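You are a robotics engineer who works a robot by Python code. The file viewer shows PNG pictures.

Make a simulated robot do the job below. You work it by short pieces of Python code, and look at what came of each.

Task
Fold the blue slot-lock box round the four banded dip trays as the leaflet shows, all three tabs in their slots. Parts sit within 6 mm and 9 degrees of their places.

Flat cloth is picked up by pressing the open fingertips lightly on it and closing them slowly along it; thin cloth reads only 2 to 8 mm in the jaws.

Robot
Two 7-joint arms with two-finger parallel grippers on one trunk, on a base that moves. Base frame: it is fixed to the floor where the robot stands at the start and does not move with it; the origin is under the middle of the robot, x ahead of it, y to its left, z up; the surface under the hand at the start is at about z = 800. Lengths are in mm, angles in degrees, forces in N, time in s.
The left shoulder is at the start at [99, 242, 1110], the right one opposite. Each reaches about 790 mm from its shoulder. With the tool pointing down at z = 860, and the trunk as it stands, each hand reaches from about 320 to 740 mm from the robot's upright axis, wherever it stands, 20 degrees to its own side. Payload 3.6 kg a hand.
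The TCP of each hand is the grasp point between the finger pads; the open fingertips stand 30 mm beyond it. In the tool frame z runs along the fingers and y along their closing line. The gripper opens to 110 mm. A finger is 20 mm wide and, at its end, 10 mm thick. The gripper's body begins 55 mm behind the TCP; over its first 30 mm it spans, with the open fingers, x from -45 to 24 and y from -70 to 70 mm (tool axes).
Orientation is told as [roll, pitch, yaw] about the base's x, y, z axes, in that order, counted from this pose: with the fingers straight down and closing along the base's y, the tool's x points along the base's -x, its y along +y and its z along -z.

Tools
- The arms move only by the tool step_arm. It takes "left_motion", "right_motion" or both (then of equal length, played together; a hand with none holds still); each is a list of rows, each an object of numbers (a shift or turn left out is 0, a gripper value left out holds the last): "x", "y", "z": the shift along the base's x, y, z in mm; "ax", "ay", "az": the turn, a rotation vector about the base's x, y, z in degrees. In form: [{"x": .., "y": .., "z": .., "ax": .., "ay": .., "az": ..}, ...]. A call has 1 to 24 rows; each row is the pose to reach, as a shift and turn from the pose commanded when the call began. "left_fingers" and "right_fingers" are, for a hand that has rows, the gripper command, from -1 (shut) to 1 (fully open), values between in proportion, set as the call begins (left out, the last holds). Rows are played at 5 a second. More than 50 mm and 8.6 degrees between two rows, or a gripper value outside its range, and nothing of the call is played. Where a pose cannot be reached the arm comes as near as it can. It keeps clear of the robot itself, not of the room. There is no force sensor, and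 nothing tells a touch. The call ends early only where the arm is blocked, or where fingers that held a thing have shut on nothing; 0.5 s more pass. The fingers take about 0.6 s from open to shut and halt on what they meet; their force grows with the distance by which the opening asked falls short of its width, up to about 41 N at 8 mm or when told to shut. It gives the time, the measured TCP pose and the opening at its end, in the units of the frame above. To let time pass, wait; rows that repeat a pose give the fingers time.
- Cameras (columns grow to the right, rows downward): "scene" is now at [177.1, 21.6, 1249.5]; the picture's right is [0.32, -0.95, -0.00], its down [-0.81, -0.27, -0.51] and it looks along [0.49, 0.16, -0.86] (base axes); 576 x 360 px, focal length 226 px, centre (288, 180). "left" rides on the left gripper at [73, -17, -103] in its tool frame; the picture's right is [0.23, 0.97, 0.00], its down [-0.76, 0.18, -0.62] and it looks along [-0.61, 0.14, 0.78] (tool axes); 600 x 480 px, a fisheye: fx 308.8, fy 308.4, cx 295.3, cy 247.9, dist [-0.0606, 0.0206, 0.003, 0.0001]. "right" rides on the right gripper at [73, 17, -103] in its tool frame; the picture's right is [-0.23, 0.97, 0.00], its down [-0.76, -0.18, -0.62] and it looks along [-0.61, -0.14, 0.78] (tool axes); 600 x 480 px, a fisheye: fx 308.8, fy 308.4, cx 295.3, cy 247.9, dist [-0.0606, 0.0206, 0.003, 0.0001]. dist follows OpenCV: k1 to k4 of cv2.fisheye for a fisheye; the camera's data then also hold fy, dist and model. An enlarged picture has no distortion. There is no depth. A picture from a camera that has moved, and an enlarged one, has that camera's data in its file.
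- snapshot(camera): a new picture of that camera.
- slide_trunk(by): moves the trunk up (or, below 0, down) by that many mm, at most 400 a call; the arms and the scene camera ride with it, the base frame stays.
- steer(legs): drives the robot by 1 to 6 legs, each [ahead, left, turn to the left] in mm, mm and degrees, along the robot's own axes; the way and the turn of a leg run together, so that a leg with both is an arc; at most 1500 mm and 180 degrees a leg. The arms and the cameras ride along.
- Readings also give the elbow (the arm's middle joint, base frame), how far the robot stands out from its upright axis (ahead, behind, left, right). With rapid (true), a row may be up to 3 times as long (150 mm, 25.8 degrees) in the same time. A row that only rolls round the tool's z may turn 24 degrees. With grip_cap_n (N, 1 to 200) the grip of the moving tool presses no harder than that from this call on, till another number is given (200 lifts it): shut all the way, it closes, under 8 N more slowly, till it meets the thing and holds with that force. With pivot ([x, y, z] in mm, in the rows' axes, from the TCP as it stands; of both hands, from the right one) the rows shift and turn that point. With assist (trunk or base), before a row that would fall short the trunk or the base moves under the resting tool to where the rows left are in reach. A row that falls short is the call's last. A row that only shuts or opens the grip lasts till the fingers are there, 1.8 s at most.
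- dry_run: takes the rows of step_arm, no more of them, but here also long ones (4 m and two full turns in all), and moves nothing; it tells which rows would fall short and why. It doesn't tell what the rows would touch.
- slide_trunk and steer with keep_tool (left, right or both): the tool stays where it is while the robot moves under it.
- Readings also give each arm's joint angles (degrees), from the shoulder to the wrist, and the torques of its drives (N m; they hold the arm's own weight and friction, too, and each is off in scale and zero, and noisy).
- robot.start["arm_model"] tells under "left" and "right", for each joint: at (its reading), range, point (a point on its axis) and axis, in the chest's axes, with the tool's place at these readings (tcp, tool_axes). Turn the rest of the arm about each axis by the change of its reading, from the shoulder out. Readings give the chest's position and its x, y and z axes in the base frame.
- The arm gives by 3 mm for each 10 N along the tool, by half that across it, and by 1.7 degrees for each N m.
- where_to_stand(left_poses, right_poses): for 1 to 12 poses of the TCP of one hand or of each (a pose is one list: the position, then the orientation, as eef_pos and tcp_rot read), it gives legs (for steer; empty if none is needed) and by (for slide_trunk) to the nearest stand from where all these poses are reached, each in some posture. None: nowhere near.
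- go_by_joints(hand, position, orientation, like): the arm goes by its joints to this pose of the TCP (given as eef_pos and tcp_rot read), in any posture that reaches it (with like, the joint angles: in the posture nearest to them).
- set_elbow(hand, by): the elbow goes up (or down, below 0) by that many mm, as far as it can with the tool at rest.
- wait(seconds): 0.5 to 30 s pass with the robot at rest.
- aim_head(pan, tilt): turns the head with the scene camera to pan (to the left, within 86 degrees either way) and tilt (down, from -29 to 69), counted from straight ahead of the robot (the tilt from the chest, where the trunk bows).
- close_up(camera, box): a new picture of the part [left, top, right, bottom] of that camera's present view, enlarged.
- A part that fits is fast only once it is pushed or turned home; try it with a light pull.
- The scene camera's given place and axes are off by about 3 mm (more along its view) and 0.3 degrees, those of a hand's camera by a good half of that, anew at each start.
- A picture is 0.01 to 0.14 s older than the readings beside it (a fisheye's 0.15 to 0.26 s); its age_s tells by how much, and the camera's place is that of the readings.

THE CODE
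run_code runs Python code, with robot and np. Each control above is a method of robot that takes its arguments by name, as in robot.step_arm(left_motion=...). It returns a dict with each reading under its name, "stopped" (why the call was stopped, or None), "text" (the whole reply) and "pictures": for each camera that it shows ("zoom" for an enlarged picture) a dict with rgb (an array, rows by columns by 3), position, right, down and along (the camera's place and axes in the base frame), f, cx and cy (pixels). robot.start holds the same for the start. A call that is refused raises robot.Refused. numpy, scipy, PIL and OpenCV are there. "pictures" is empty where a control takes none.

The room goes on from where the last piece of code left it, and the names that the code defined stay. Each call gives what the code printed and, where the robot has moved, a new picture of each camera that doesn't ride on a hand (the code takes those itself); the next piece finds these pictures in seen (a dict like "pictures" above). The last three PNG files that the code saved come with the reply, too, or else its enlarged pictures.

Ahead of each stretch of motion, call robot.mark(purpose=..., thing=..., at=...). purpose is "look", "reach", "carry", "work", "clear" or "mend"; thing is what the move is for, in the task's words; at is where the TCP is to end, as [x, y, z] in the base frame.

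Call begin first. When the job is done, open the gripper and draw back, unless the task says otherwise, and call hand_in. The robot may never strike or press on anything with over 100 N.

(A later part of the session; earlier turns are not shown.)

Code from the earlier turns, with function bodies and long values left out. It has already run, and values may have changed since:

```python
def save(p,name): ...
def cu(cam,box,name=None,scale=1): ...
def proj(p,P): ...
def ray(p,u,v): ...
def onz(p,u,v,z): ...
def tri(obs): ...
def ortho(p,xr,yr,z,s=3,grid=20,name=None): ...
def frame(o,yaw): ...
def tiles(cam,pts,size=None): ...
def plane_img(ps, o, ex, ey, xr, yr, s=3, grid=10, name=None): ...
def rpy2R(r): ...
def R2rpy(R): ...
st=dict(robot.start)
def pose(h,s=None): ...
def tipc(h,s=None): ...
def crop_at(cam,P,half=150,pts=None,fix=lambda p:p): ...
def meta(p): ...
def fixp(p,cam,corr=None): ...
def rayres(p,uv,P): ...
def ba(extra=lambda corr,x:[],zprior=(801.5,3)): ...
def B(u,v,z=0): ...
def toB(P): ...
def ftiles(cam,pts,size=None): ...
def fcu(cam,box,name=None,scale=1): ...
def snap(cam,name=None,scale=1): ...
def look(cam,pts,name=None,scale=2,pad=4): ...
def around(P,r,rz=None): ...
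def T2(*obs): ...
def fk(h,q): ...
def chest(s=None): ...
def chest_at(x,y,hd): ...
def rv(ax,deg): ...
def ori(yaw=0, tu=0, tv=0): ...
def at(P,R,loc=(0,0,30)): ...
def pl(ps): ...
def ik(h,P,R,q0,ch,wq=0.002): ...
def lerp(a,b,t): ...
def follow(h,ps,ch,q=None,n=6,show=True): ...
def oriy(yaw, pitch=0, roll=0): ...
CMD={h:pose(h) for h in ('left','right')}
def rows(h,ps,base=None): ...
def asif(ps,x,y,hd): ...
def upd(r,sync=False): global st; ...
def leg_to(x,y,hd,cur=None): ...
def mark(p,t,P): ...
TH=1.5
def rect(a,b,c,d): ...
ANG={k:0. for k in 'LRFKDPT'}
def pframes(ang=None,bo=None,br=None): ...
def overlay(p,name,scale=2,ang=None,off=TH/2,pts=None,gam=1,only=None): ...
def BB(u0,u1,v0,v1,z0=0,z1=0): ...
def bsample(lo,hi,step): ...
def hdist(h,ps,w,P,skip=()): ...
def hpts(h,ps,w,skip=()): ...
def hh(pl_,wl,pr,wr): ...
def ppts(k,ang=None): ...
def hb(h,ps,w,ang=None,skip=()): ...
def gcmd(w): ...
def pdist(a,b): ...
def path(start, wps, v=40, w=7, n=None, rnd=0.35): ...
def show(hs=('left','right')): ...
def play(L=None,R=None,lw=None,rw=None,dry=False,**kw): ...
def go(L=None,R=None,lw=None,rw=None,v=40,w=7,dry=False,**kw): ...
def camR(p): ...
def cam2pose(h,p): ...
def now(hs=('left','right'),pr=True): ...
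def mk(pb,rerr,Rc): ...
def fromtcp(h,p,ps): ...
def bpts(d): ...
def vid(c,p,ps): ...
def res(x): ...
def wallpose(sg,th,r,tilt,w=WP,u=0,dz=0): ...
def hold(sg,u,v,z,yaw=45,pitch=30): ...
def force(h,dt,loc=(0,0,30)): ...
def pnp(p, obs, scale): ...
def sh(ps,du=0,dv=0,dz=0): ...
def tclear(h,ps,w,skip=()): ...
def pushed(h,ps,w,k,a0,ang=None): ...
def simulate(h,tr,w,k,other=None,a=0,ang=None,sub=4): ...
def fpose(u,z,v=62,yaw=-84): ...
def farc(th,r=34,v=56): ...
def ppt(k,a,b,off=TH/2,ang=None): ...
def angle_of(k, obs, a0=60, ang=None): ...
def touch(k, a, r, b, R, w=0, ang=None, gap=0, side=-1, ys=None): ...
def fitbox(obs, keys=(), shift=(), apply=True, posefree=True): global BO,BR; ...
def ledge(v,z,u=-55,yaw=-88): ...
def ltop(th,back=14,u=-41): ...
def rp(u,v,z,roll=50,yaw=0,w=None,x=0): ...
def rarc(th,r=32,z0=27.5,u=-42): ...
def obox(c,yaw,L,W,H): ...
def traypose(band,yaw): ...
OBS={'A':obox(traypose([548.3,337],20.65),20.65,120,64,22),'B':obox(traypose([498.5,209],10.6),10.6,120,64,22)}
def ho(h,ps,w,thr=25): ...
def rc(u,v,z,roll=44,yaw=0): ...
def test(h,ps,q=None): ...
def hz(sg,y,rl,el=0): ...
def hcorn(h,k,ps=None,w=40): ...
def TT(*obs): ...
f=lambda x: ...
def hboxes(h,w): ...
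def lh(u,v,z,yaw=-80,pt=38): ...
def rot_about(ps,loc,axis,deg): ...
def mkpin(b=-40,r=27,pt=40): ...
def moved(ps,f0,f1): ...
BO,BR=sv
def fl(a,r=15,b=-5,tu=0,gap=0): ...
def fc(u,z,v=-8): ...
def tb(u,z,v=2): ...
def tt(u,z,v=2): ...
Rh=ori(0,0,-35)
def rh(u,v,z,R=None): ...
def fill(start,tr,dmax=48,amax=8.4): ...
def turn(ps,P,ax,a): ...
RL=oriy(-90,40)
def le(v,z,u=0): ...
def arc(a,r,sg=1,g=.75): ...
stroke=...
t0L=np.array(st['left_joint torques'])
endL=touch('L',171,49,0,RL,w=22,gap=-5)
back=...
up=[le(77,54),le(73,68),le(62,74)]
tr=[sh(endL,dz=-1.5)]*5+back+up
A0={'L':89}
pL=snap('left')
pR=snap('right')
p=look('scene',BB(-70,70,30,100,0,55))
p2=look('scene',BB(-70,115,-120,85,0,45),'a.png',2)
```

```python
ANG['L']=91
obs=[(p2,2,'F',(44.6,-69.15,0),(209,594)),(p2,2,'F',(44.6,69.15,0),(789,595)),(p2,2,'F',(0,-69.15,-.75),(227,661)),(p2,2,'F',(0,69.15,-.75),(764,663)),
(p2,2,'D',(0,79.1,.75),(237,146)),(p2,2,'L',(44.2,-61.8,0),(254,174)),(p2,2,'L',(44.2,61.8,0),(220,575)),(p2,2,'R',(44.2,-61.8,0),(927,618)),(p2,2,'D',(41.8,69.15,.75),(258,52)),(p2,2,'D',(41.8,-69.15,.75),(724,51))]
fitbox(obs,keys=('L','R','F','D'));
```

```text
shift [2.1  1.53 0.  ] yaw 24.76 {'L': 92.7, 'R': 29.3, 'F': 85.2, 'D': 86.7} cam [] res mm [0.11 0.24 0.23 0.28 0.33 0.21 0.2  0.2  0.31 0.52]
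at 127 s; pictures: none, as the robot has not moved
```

```python
def ll(v,z,u=0): return at(B(u,v,z),RL,(9.7,0,29.6))
def re(v,z,u=0): return at(B(u,v,z),Rh,(0,9.3,29.6))
trL=path(CMD['left'],[ll(62,60),ll(40,35),ll(40,10)],v=14)[:-2]+[ll(40,10),ll(40,3),ll(40,-2),ll(40,-4.5)]
for a in trL:
    an=92
    while hdist('left',a,22,ppts('L',{'L':an}))[0]<TH/2 or (toB(a[0])[1]<70 and ((ppt('L',54.7,0,0,{'L':an})-a[0])@a[1])[0]<10): an-=1
    print(toB(a[0]+a[1]@[9.7,0,29.6]).round(),an,hh(a,22,pose('right'),0))
trR=path(CMD['right'],[rh(0,-30,25),re(-100,54),re(-130,50),re(-126,21),re(*arc(32,39,-1))],v=30)
strokeR=[re(*arc(a,r,-1)) for a,r in ((42,36),(56,36),(75,37),(95,38),(115,41),(135,45))]+[touch('R',a,r,0,Rh) for a,r in ((150,46),(162,48),(171,49))]
for a in trR: print(toB(a[0]+a[1][:,2]*30).round(),hb('right',a,0),ho('right',a,0),tclear('right',a,0))
sv=CMD['right']; CMD['right']=trR[-1]; simulate('right',strokeR,0,'R',other=(ll(40,1.5),22),a=29); CMD['right']=sv
play(R=trR+strokeR,dry=True)
```

```text
[-1. 70. 61.] 92 ((83.3, 'f-'), 'body')
[-0. 60. 58.] 92 ((74.7, 'f-'), 'F+')
[ 0. 53. 49.] 92 ((64.5, 'f-'), 'F+')
[ 0. 46. 41.] 92 ((54.4, 'f-'), 'F+')
[ 0. 41. 32.] 92 ((46.5, 'f-'), 'F+')
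[ 0. 40. 21.] 88 ((41.0, 'f-'), 'f+')
[ 0. 40. 10.] 79 ((36.4, 'f-'), 'f+')
[ 0. 40.  3.] 74 ((35.0, 'f-'), 'f+')
[ 0. 40. -2.] 70 ((34.8, 'f-'), 'f+')
[ 0. 40. -4.] 69 ((35.0, 'f-'), 'f+')
[ -1. -20.  13.] {'base': (6.7, 'f-')} {} 7.4
[ -0. -33.  32.] {} {} 26.6
[ -0. -58.  38.] {} {} 31.9
[  0. -83.  43.] {} {} 37.3
[   0. -107.   47.] {'R': (14.3, 'f-')} {} 41.7
[   0. -132.   44.] {} {} 38.2
[   0. -134.   20.] {'R': (8.6, 'f+')} {} 14.3
[   0. -118.   15.] {'R': (-1.7, 'f+')} {} 9.5
[   0. -110.   15.] {'R': (-4.7, 'f+')} {} 9.4
[   0. -121.   43.] R 48 table 12.9 {'R': (1.4, 'f+')} ((120.7, 'f+'), 'f+')
[   0. -114.   49.] R 58 table 18.8 {'R': (1.3, 'f+')} ((114.9, 'f+'), 'f+')
[   0. -104.   55.] R 77 table 24.9 {'R': (1.3, 'f+')} ((105.7, 'f+'), 'f+')
[  0. -91.  58.] R 96 table 27.3 {'R': (1.0, 'f+')} ((93.8, 'f-'), 'f+')
[  0. -77.  57.] R 116 table 26.8 {'R': (1.1, 'f+')} ((80.2, 'f-'), 'f+')
[  0. -62.  52.] R 136 table 21.7 {'R': (1.1, 'f+')} ((64.7, 'f-'), 'f+')
[  0. -47.  49.] R 151 table 19.0 {'R': (1.0, 'f-')} ((49.3, 'f-'), 'f+')
[  0. -42.  43.] R 163 table 12.8 {'base': (12.1, 'f-'), 'R': (1.2, 'f-')} ((42.2, 'f+'), 'f+')
[  0. -39.  37.] R 172 table 7.1 {'base': (6.3, 'f-'), 'R': (0.8, 'f-')} ((38.2, 'f+'), 'f+')
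18 rows; every row is in reach
at 127 s; pictures: scene
```

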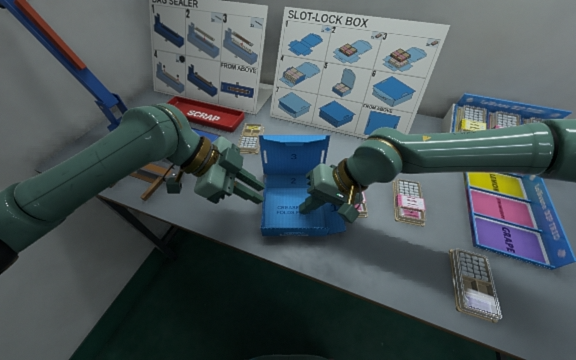

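```python
trL=path(CMD['left'],[ll(62,61),ll(39,35),ll(39,10)],v=14)[:-2]+[ll(39,10),ll(39,3),ll(39,-2),ll(39,-4.5)]
mark('reach','base of the blank, to hold it',trL[-1][0])
play(L=trL)
t0R=np.array(st['right_joint torques'])
endR=touch('R',171,49,0,Rh,gap=-5)
trR=path(CMD['right'],[rh(0,-32,28),re(-100,58),re(-130,52),re(-125,21)],v=30)
trR+=path(trR[-1],[re(*arc(32,39,-1))]+strokeR+[endR],v=11)+[sh(endR,dz=-1.5)]
mark('work','crease of the right side wall',endR[0])
play(R=trR)
A0={'L':74,'R':171}
pL=snap('left'); p=look('scene',BB(-90,130,-130,130,0,140))
overlay(pL,'b.png',2,A0,off=0); overlay(p,'a.png',2,A0,off=0);
```

```text
["left joints allow a turn about the tool's z of: [160.0, -180.0]"]
left tcp(box) [ 0.61 52.21 30.  ] err [0.66 1.61 5.59] rot err [-0.8  -0.46  0.09] w 21.9 q [ 58.  34. -59. 109.  99. -79.  -9.]
["right joints allow a turn about the tool's z of: [340.0, -40.0]"]
right tcp(box) [ -2.07 -38.62  35.8 ] err [-2.14 -0.74  4.83] rot err [ 0.2 -0.3  0. ] w 0.2 q [  98.   39. -107.  111.  -99.   46. -126.]
at 134 s; pictures: scene, b.png, a.png
```

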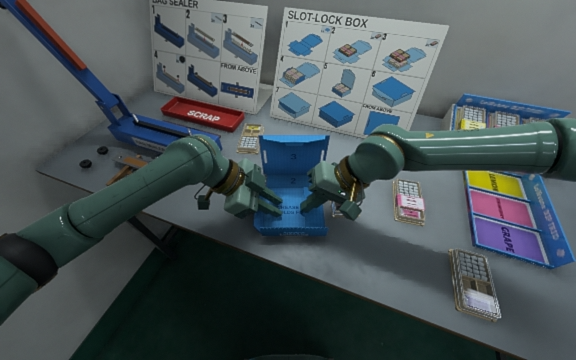

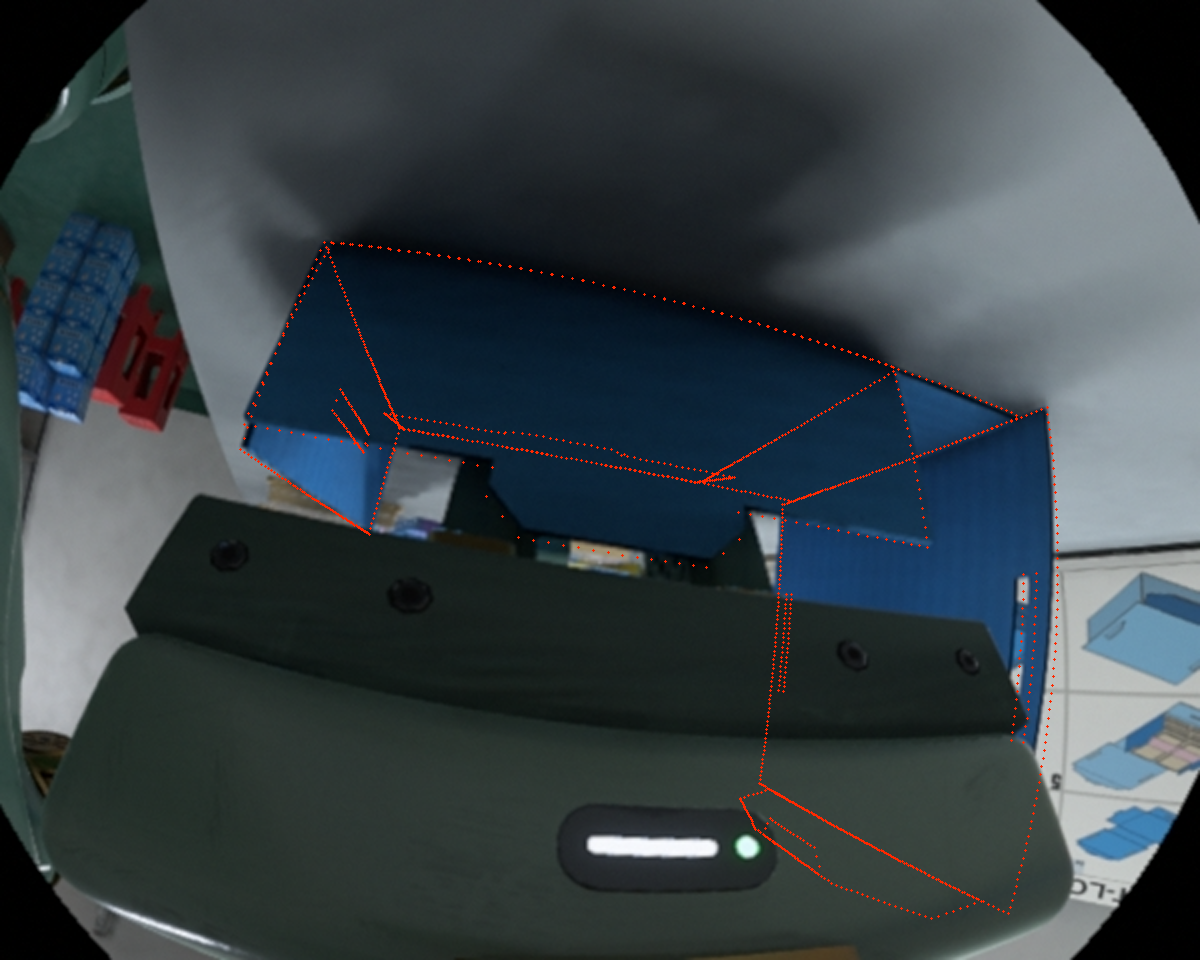

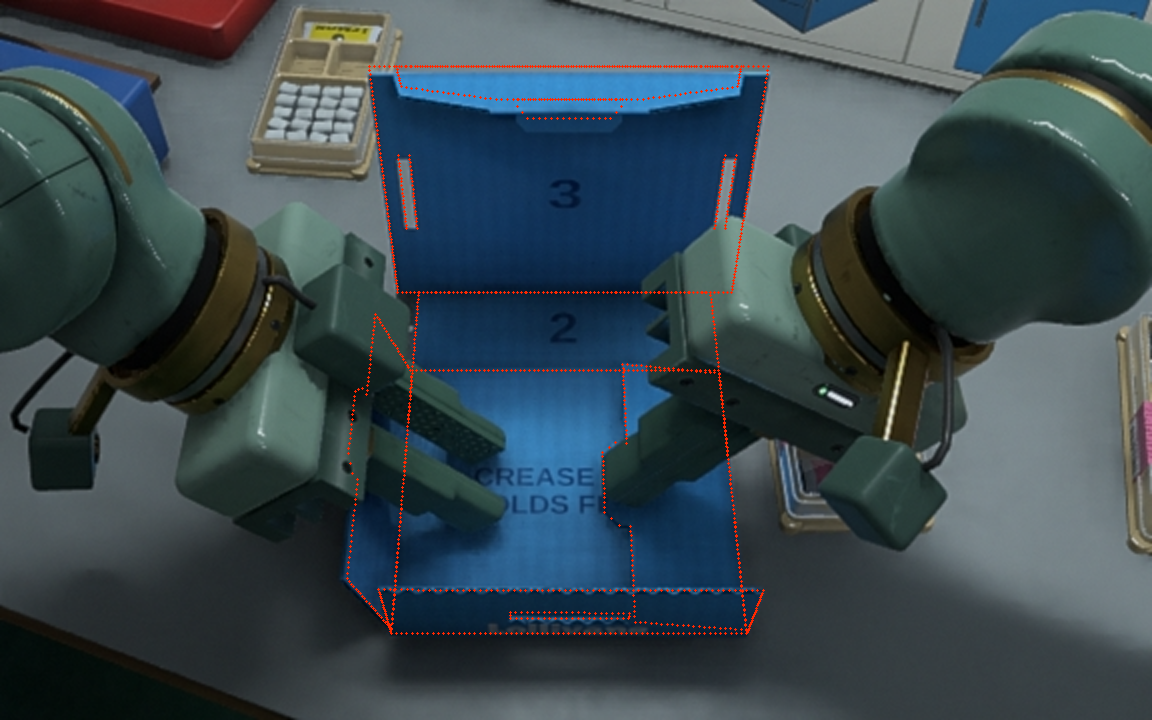

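```python
ANG.update(L=73,D=88.5,P=83)
back=[touch('R',a,r,0,Rh) for a,r in ((168,49),(155,47))]+[re(*arc(a,r,-1)) for a,r in ((140,46),(126,43),(113,41),(104,41),(97,41),(92,41),(87,42))]
up=[re(-77,54),re(-73,68),re(-60,74)]
tr=[sh(endR,dz=-3)]*6+back+up
for a in up: print(hb('right',a,0,{'R':92}))
mark('work','crease of the right side wall',tr[-1][0])
play(R=tr)
p2=look('scene',BB(-70,115,-100,100,0,45),'a.png',2)
pz=look('scene',around(B(-55,-69,30),18),'b.png',2)
pR=snap('right','c.png',2)
```

```text
{'R': (8.9, 'f+')}
{'R': (13.2, 'f+')}
{'R': (10.6, 'f-')}
["right joints allow a turn about the tool's z of: [300.0, -30.0]"]
right tcp(box) [  0.86 -87.43  92.  ] err [ 0.76 -2.83 -0.91] rot err [0.1 0.  0. ] w 0.2 q [ 105.   49. -105.  116.  -91.   53. -135.]
at 139 s; pictures: scene, a.png, b.png, c.png
```

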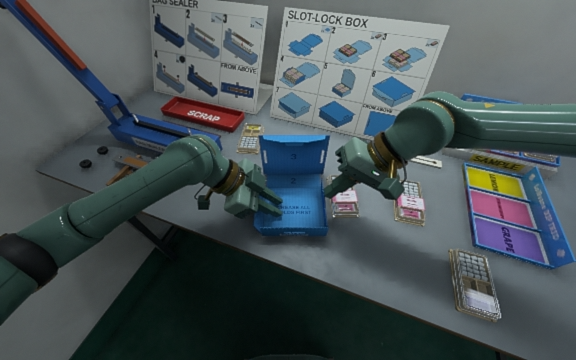

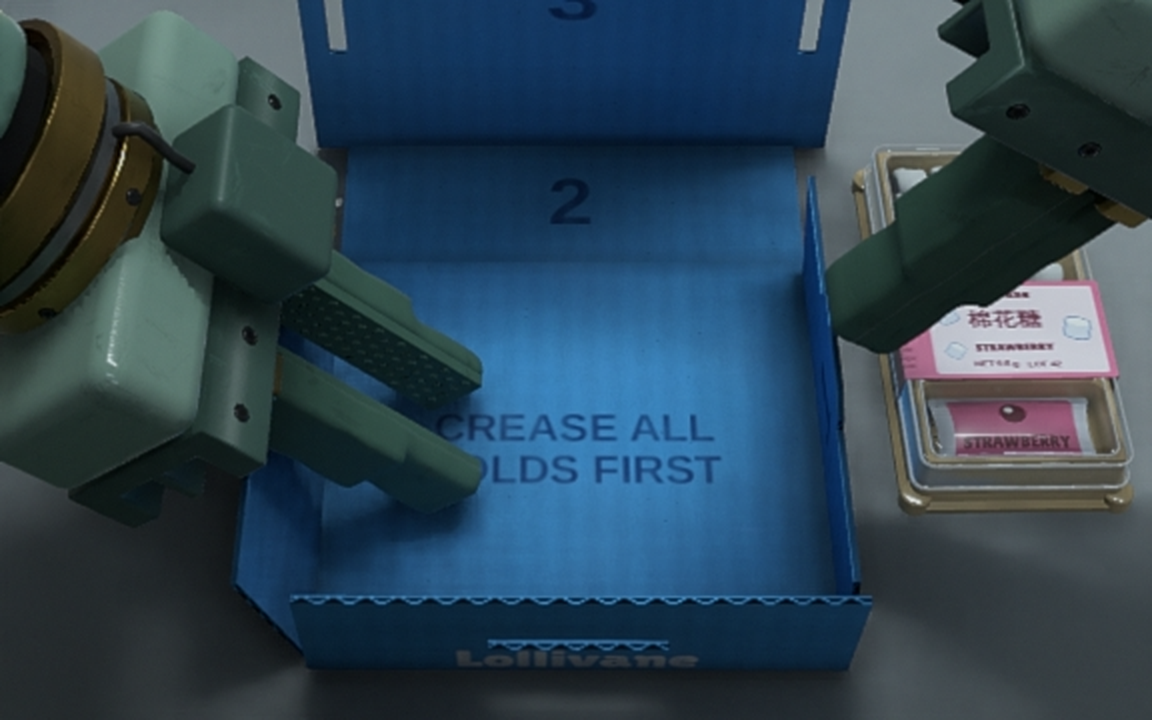

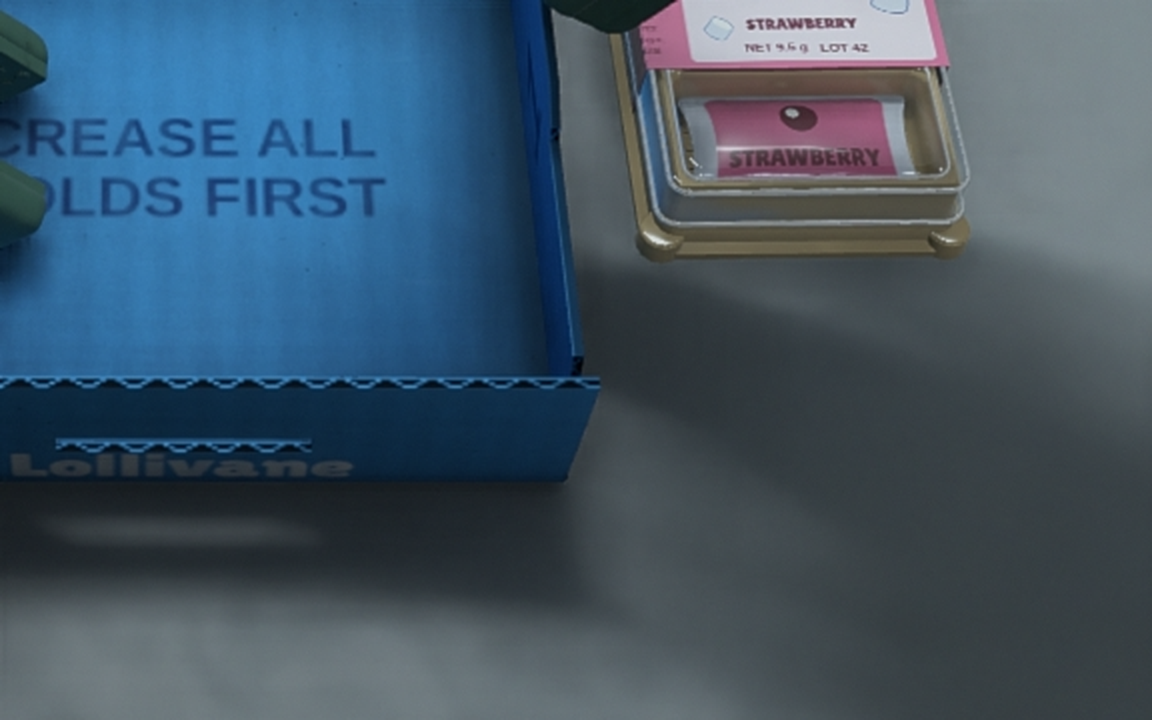

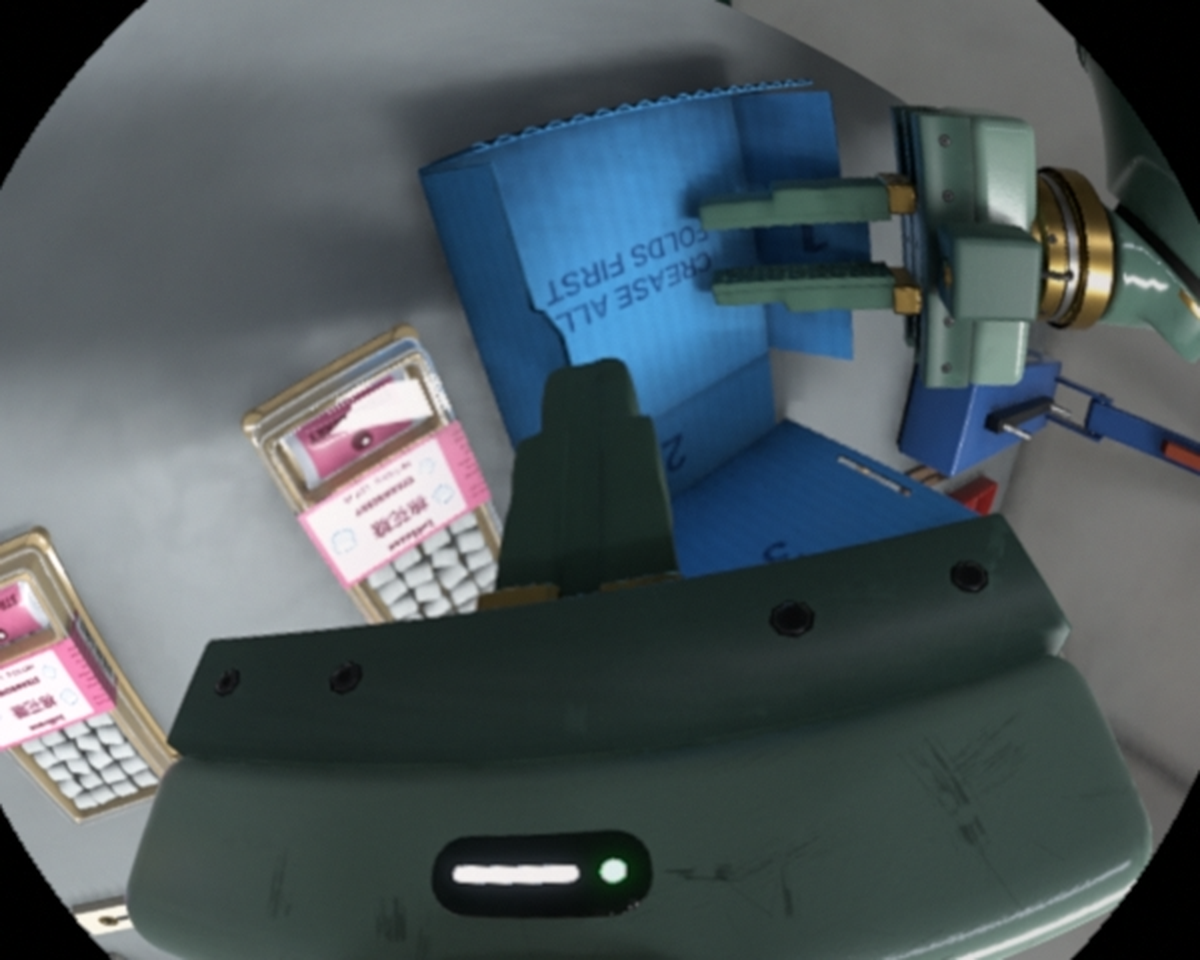

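```python
ANG['R']=93
obs=[(p2,2,'F',(44.6,-69.15,0),(290,599)),(p2,2,'F',(44.6,69.15,0),(873,600)),(p2,2,'F',(0,-69.15,-.75),(307,667)),(p2,2,'F',(0,69.15,-.75),(847,669)),
(p2,2,'D',(0,79.1,.75),(317,147)),(p2,2,'D',(0,-79.1,.75),(826,146)),(p2,2,'R',(44.2,61.8,0),(811,177)),(p2,2,'R',(44.2,-61.8,0),(857,582)),(p2,2,'L',(44.2,61.8,0),(233,584)),(p2,2,'D',(41.8,69.15,.75),(339,53)),(p2,2,'D',(41.8,-69.15,.75),(807,53))]
fitbox(obs,keys=('L','R','F','D'));
pA=look('scene',around(B(122,-175,10),65,10),'a.png',2); rA=look('right',BB(50,170,-215,-135,0,22),'b.png',2); pB=look('scene',around(B(22,-272,10),65,10),'c.png',2)
```

```text
shift [0.38 0.34 0.  ] yaw 24.77 {'L': 71.2, 'R': 94.2, 'F': 85.2, 'D': 87.3} cam [] res mm [0.2  0.07 0.22 0.27 0.46 0.87 0.11 0.42 0.2  0.04 0.  ]
at 139 s; pictures: a.png, b.png, c.png
```

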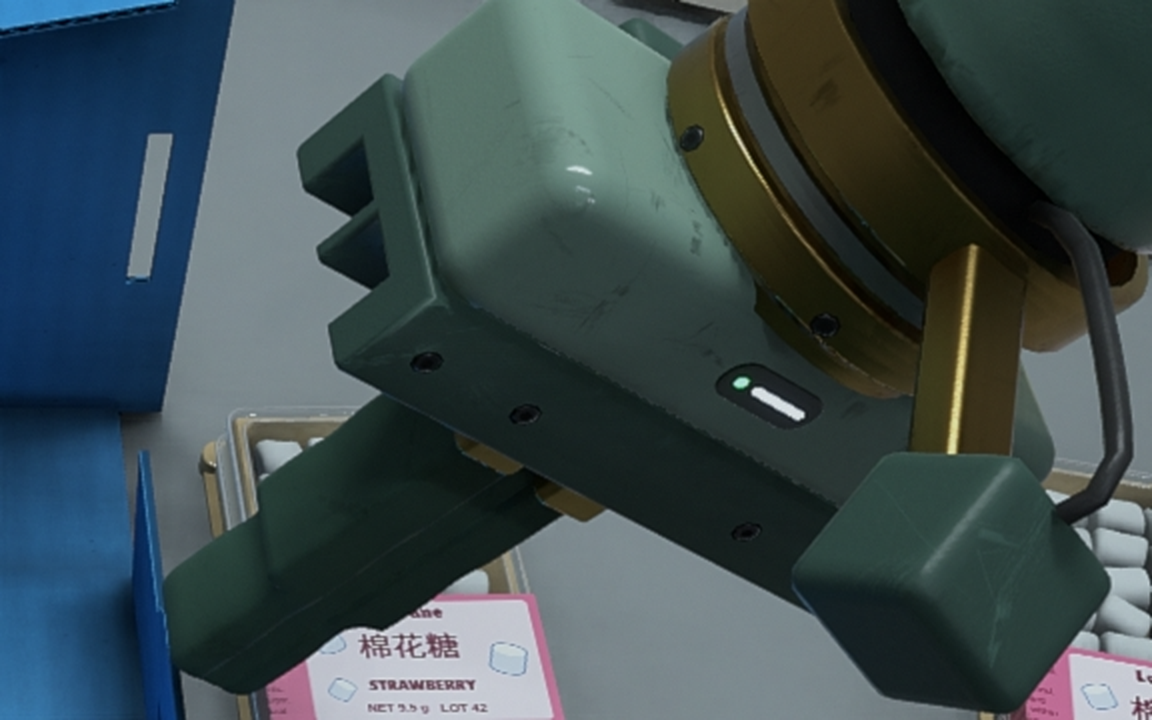

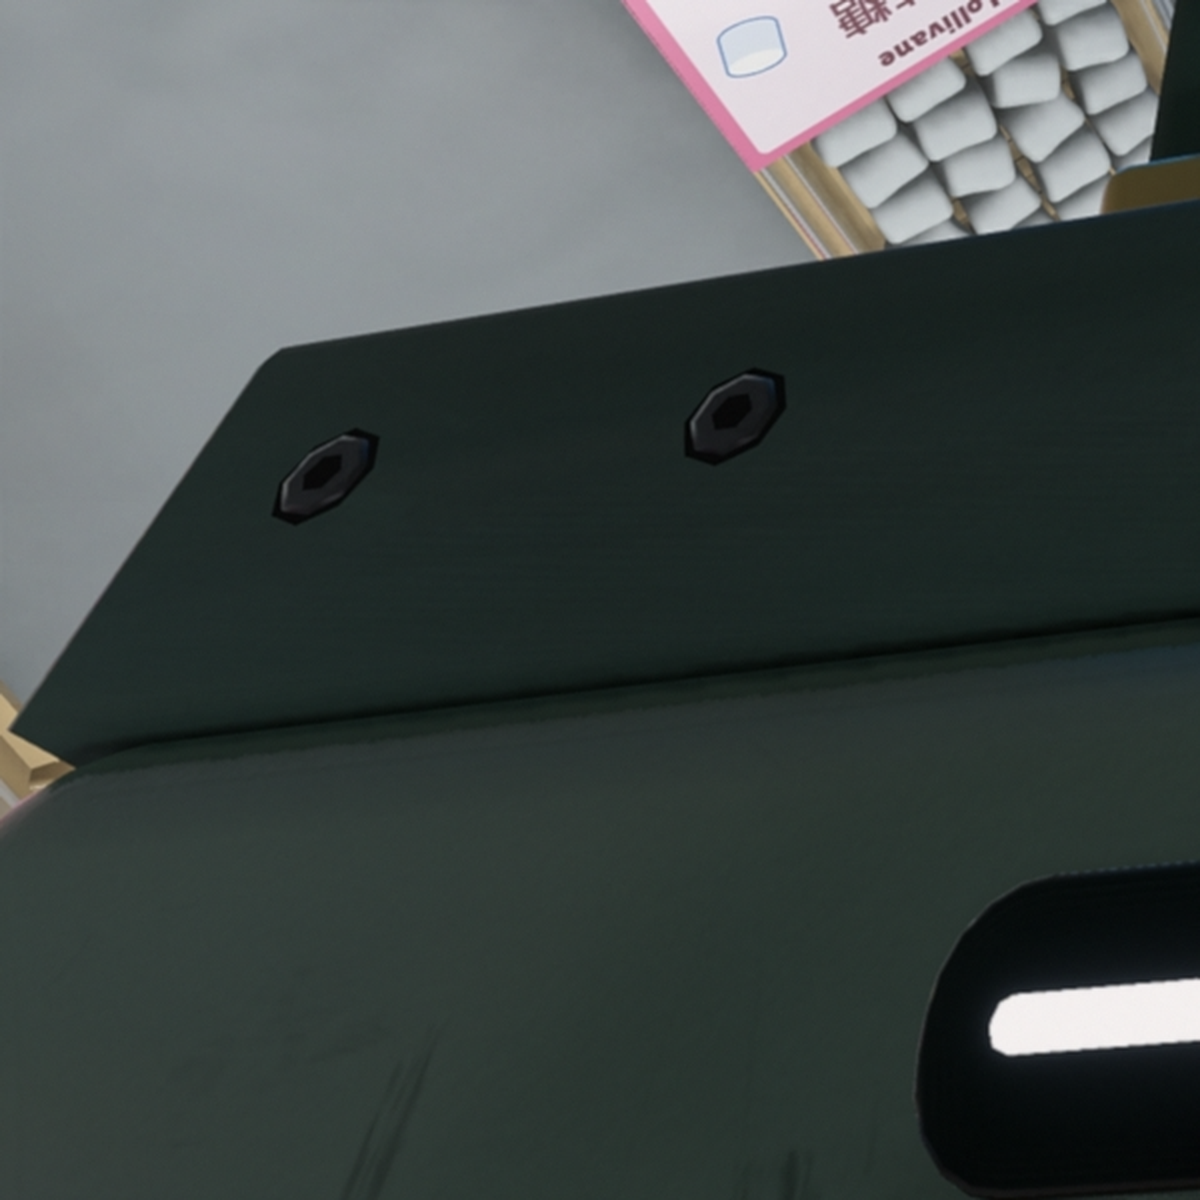

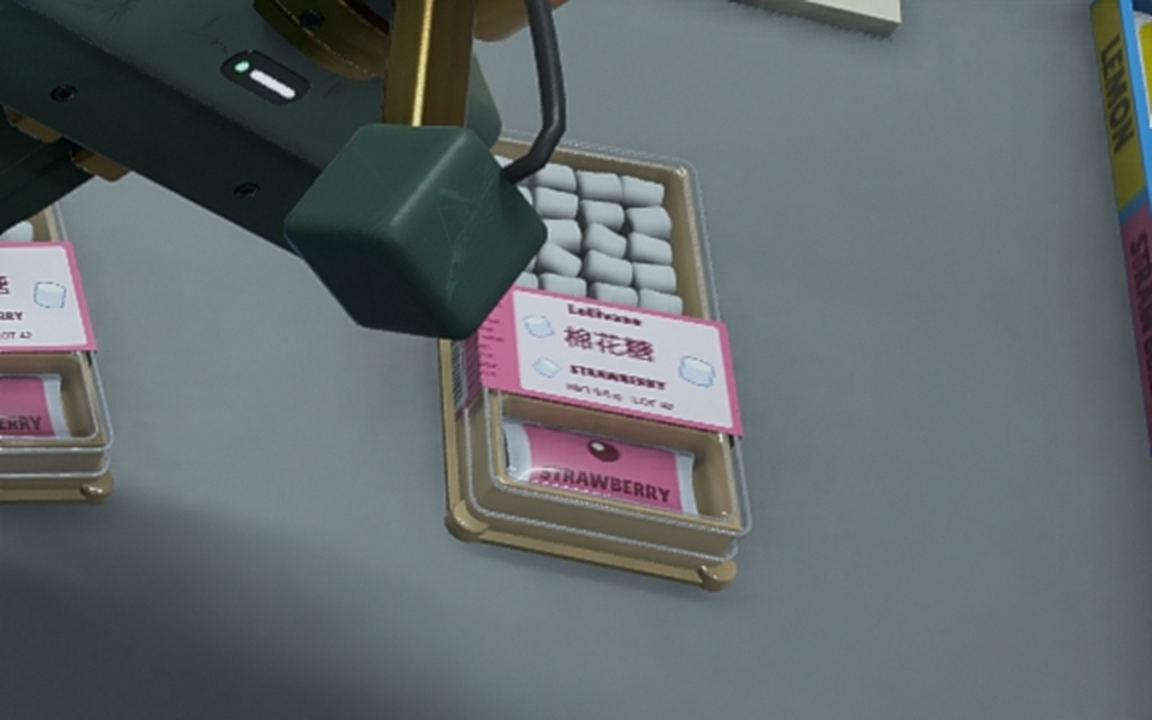

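```python
print(BO, toB(onz(pA,410/2,660/2,821)), toB(onz(pB,605/2,360/2,821)))
ps_=snap('scene')
overlay(ps_,'c.png',2.5,only=[],pts=np.array([[x,y,800] for k,P in OBS.items() for x,y in [P[:,:2].mean(0)]]));
c=onz(pA,410/2,660/2,821)
pA=look('scene',around(c+BR@[12,0,-10],62,10),'a.png',2); rA=look('right',BB(-30,70,-150,-78,0,22),'b.png',2)
```

```text
[376.51 449.6  800.  ] [  26.94 -119.27   21.  ] [   8.71 -268.18   21.  ]
at 139 s; pictures: c.png, a.png, b.png
```

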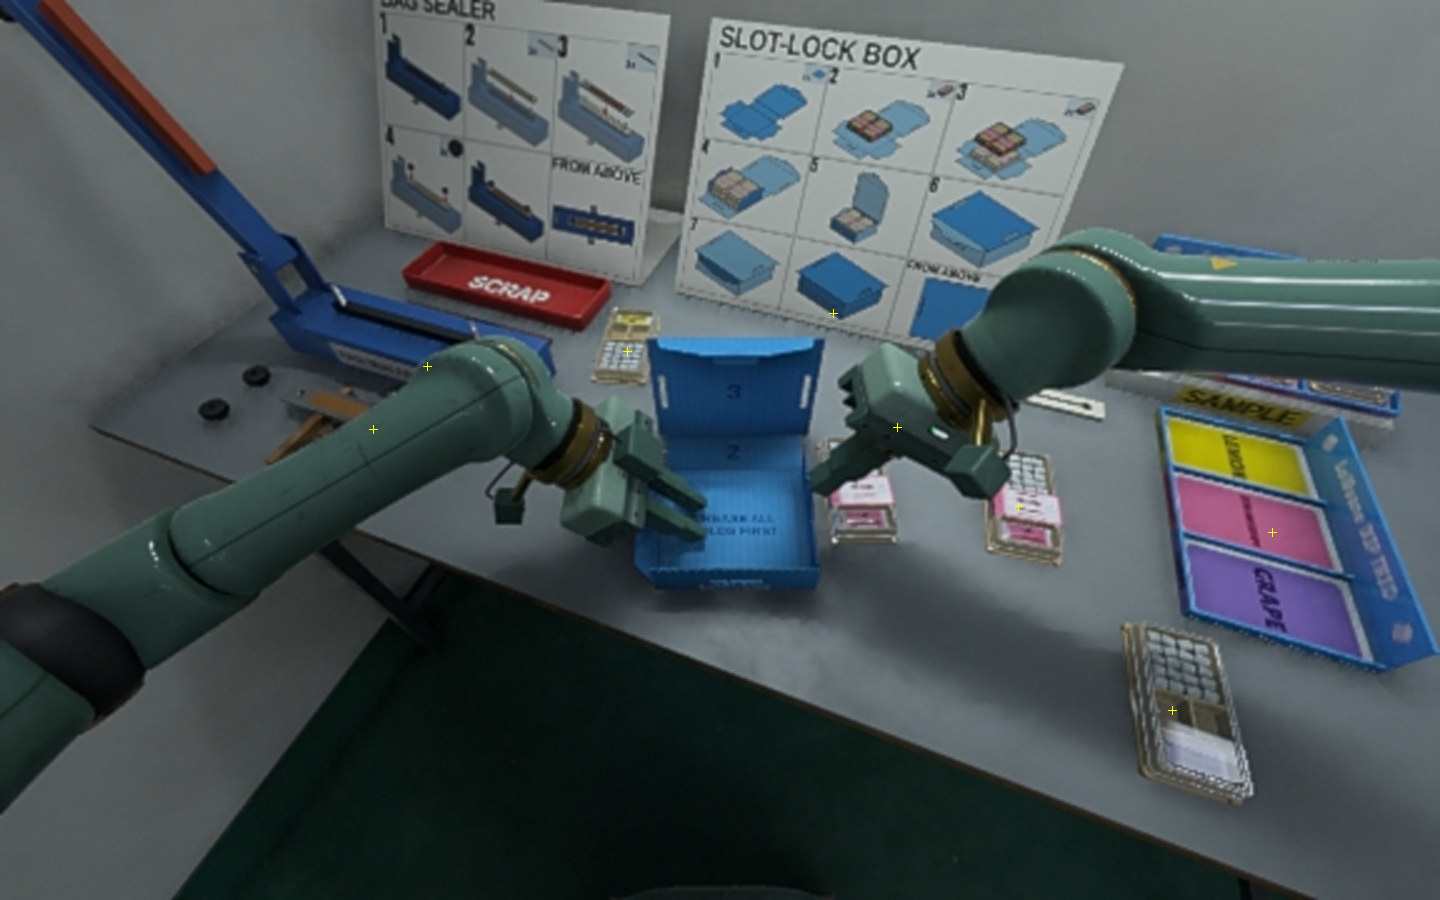

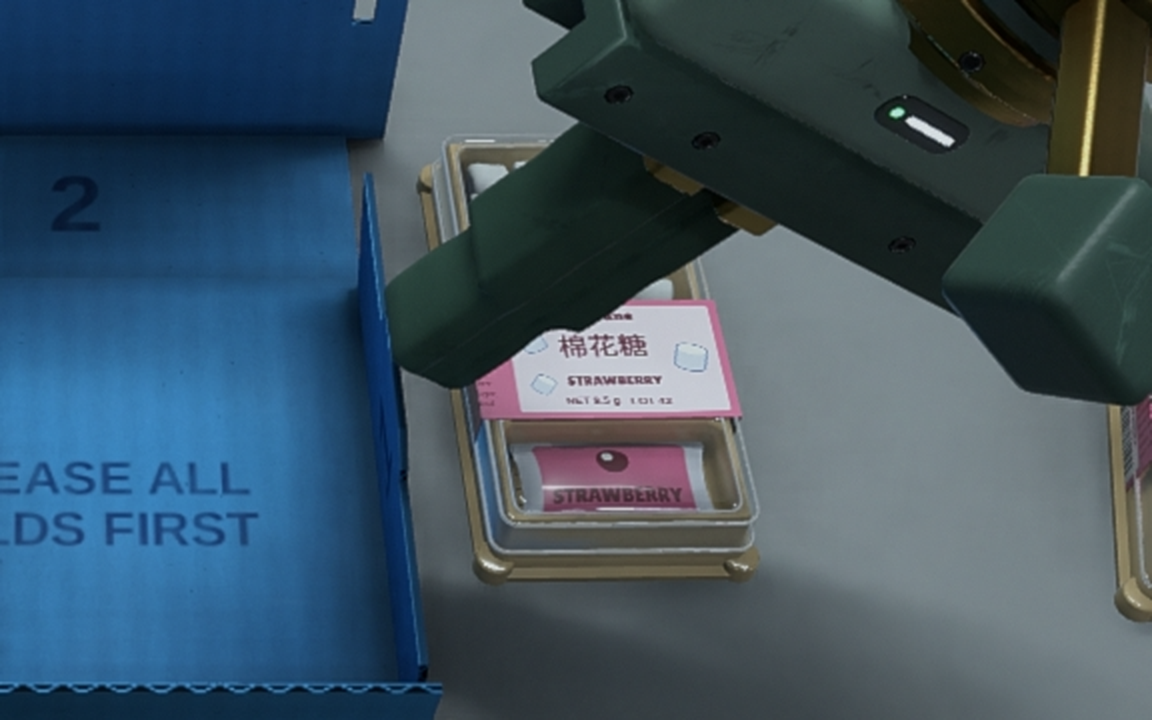

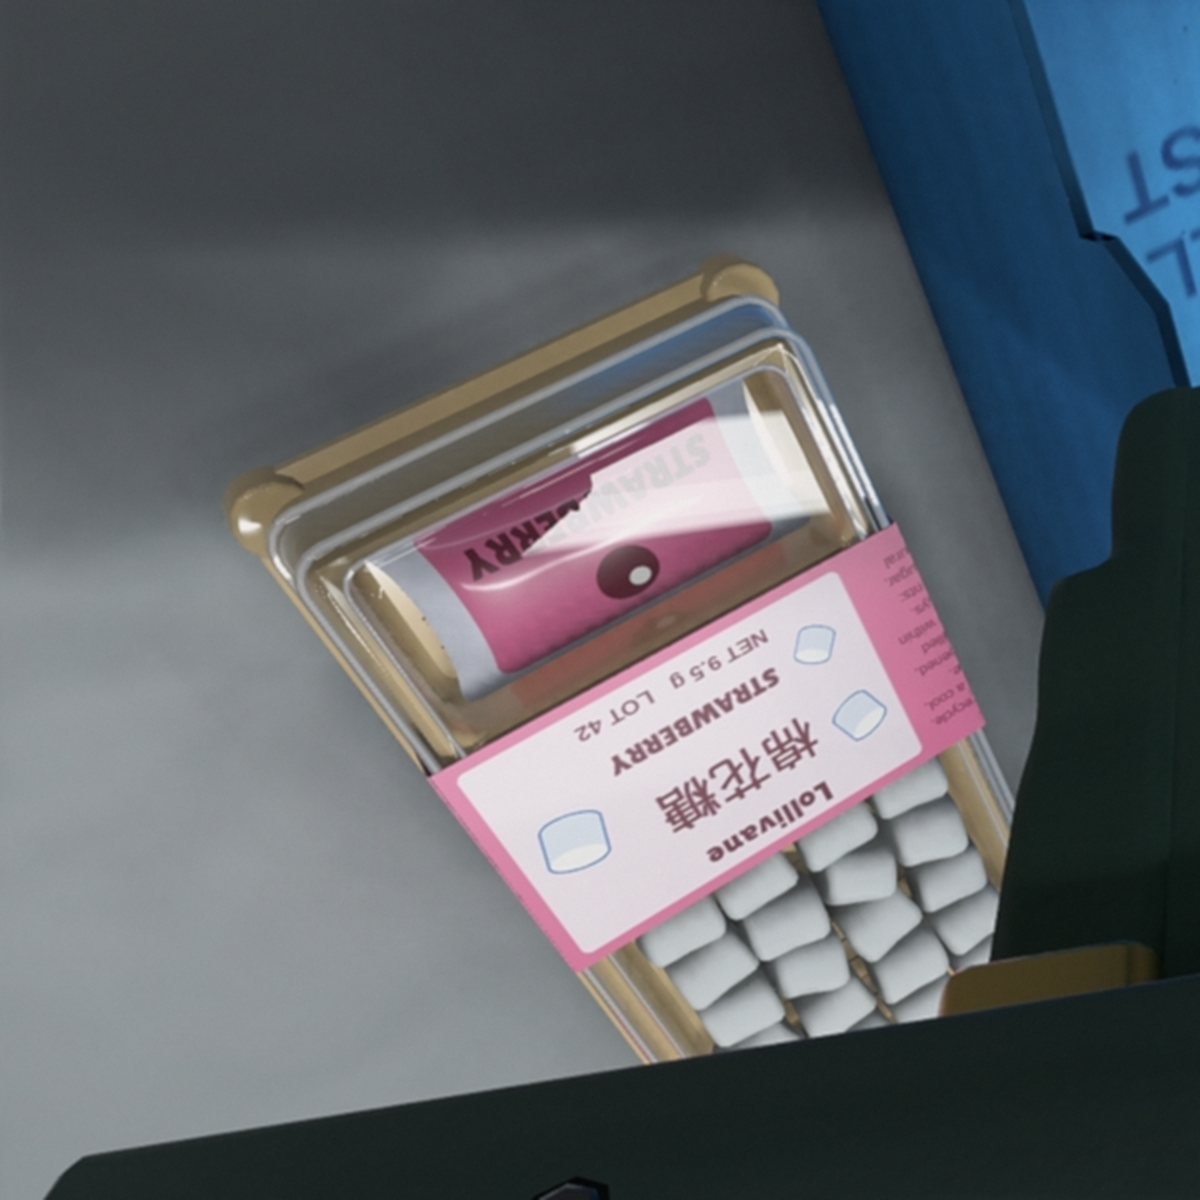

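```python
for a,b in (((481,419),(897,521)),((742,417),(428,776)),((715,299),(578,973)),((493,567),(738,295)),((741,563),(263,510))):
    print(TT((pA,2,a),(rA,2,b)))
def band(p,pts,z=821,s=2):
    # near-left, near-right, far-right, far-left (near = dip end)
    P=np.array([onz(p,u/s,v/s,z) for u,v in pts]); ey=(P[0]-P[1])+(P[3]-P[2]); ex=(P[3]-P[0])+(P[2]-P[1])
    yaw=np.degrees(np.arctan2(-ey[0],ey[1])); yaw2=np.degrees(np.arctan2(ex[1],ex[0]))
    print('band',P.mean(0),'box',toB(P.mean(0)),'yaw',round(yaw,2),round(yaw2,2),'size',round(np.linalg.norm(ey)/2,1),round(np.linalg.norm(ex)/2,1))
    return P.mean(0),.8*yaw+.2*yaw2
bA,yA=band(rA,[(897,521),(428,776),(578,973),(987,726)])
for q in ((481,419),(742,417),(715,299),(443,137),(497,526),(758,522)): print(toB(onz(pA,q[0]/2,q[1]/2,821)))
for q in ((484,388),(743,434),(726,322),(695,163)): print(toB(onz(pB,q[0]/2,q[1]/2,821)))
```

```text
(array([ 11.71, -90.02,  18.28]), [0.4, 0.4])
(array([  12.04, -148.52,   19.04]), [0.3, 0.3])
(array([  44.22, -148.01,   19.49]), [0.4, 0.4])
(array([-14.7 , -92.37,  -0.97]), [0.0, 0.0])
(array([ -14.73, -147.92,    0.45]), [0.4, 0.4])
band [450.43 352.2  821.  ] box [  26.31 -119.41   21.  ] yaw 25.58 25.62 size 57.5 32.1
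[ 10.47 -89.35  21.  ]
[  11.1  -147.74   21.  ]
[  43.59 -147.54   21.  ]
[ 92.49 -89.65  21.  ]
[-16.95 -89.59  21.  ]
[ -15.85 -146.17   21.  ]
[   0.83 -237.07   21.  ]
[ -11.59 -293.46   21.  ]
[  19.61 -300.91   21.  ]
[  68.23 -310.77   21.  ]
at 139 s; pictures: none, as the robot has not moved
```

```python
def tpts(c,yaw,z0=800):
    R_=rv([0,0,1],yaw); return np.vstack([bsample([-55.5,-29,0],[55.5,29,21],4),bsample([-59.5,-32,0],[59.5,32,4],4)])@R_.T+[c[0],c[1],z0]
yb=np.degrees(np.arctan2(BR[1,0],BR[0,0]))
OBS['A']=tpts(traypose(B(26.8,-118.8,0),yb+.7),yb+.7)
gA=at(B(27,-118.8,14),ori(.7))
tr=path(CMD['right'],[sh(gA,dz=56),gA],v=22)
for a in tr: print(toB(a[0]+a[1][:,2]*30).round(),hb('right',a,67),ho('right',a,67))
play(R=tr,dry=True)
```

```text
[  2. -72.  68.] {} {'A': (24.1, 'f-')}
[  6. -80.  68.] {} {}
[ 11. -89.  68.] {} {}
[ 16. -97.  68.] {} {}
[  20. -106.   69.] {} {}
[  25. -115.   67.] {} {}
[  27. -119.   51.] {'R': (9.9, 'f+')} {}
[  27. -119.   32.] {'R': (6.5, 'F+')} {'A': (12.2, 'f+')}
[  27. -119.   20.] {'R': (5.2, 'F+')} {'A': (4.5, 'f+')}
[  27. -119.   14.] {'base': (14.6, 'f+'), 'R': (4.6, 'F+')} {'A': (4.5, 'f+')}
10 rows; every row is in reach
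at 139 s; pictures: scene
```

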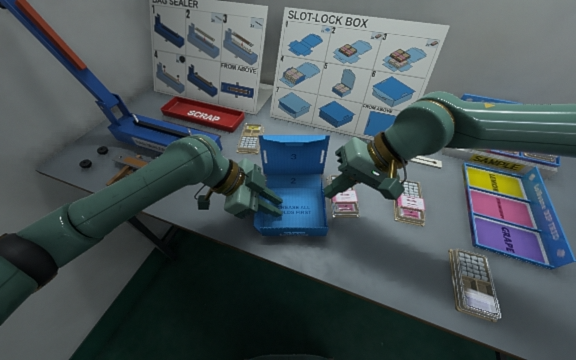

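```python
tr=path(CMD['right'],[sh(gA,dz=56),sh(gA,dz=16)],v=22)
mark('reach','first banded dip tray',gA[0])
play(R=tr,rw=67)
def bandpts(c,yaw,z=821): return np.array([[a,b,0] for a,b in ((-16,28.9),(-16,-28.9),(16,-28.9),(16,28.9))])@rv([0,0,1],yaw).T+[c[0],c[1],z]
P=bandpts(B(26.8,-118.8,0),yb+.7)
rA=look('right',around(P.mean(0),45,5)); overlay(rA,'b.png',2,only=[],pts=P);
```

```text
["right joints allow a turn about the tool's z of: [330.0, -40.0]"]
right tcp(box) [  26.2  -121.01   58.8 ] err [-0.8  -2.21 -1.2 ] rot err [-0.2  -0.    0.03] w 67.0 q [ 117.   30. -119.  106. -106.   78. -130.]
at 141 s; pictures: scene, b.png
```

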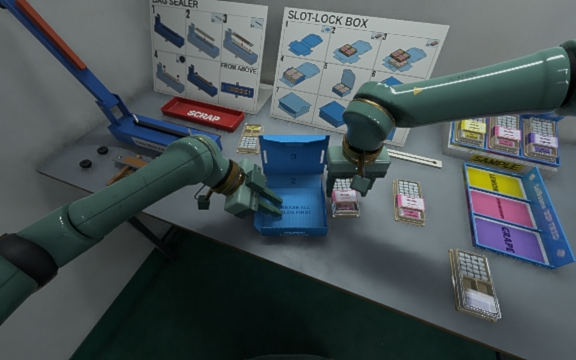

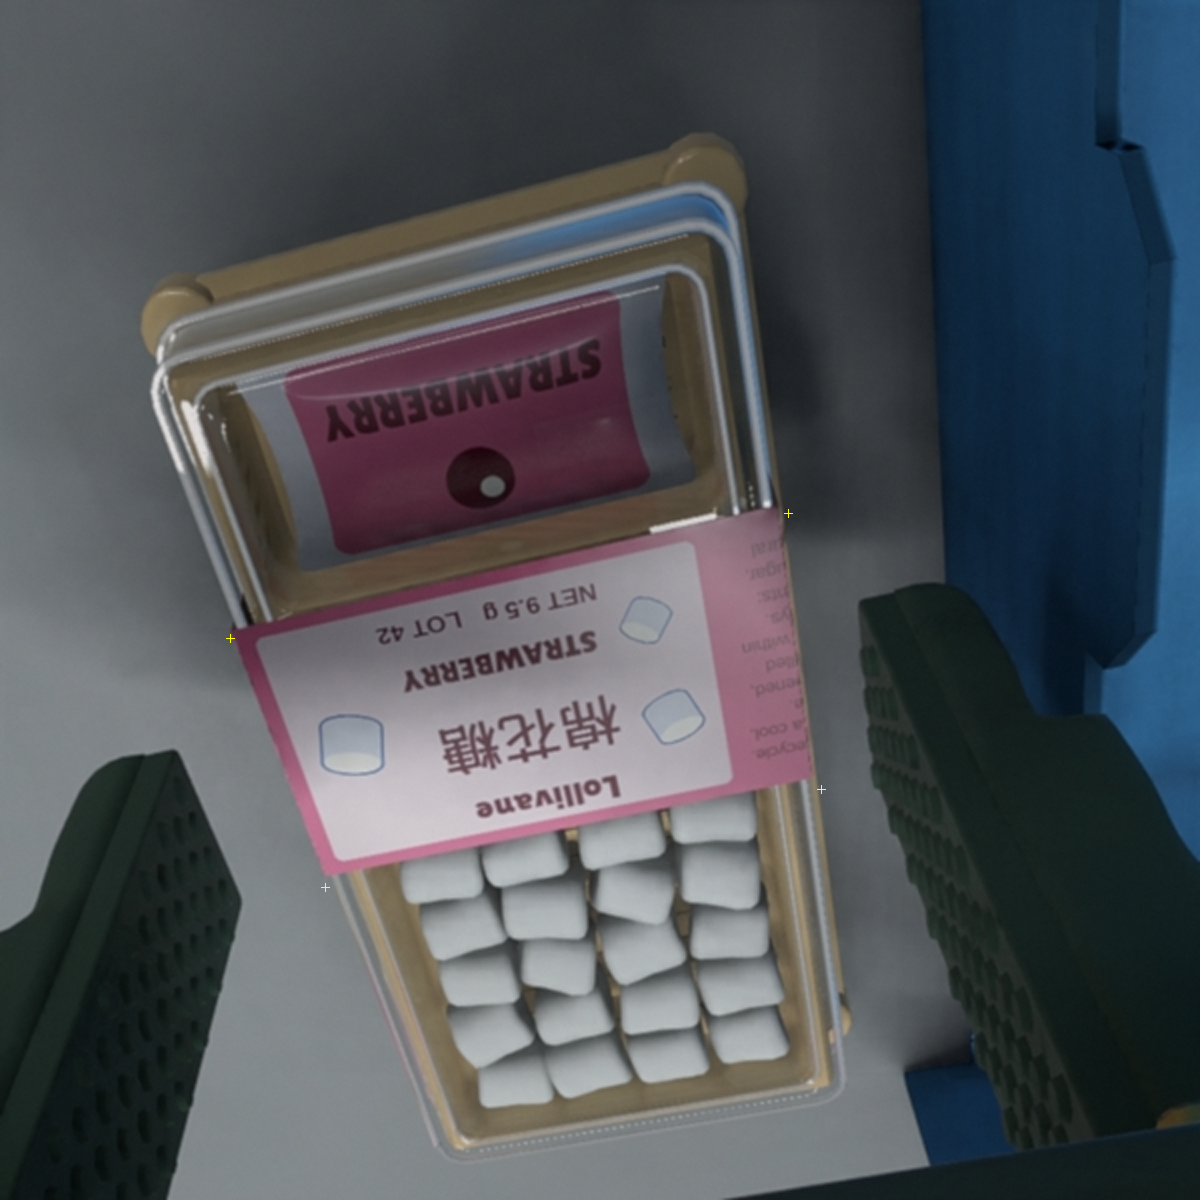

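```python
gA=at(B(27,-118.3,13.5),ori(.7))
play(R=[sh(gA,dz=8),sh(gA,dz=2),gA])
play(R=[gA],rw=0,grip_cap_n=10)
rA=look('right',around(P.mean(0),45,5)); overlay(rA,'b.png',2,only=[],pts=P);
pA=look('scene',around(P.mean(0),45,5),'a.png',2)
```

```text
["right joints allow a turn about the tool's z of: [330.0, -40.0]"]
right tcp(box) [  25.79 -119.51   43.9 ] err [-1.21 -1.21  0.4 ] rot err [-0.2  -0.   -0.07] w 67.0 q [ 115.   29. -120.  105. -107.   76. -129.]
["right joints allow a turn about the tool's z of: [330.0, -40.0]"]
right tcp(box) [  27.22 -120.71   42.8 ] err [ 0.22 -2.41 -0.7 ] rot err [-0.2  -0.1  -0.07] w 56.1 q [ 115.   29. -120.  105. -107.   76. -129.]
at 143 s; pictures: scene, b.png, a.png
```

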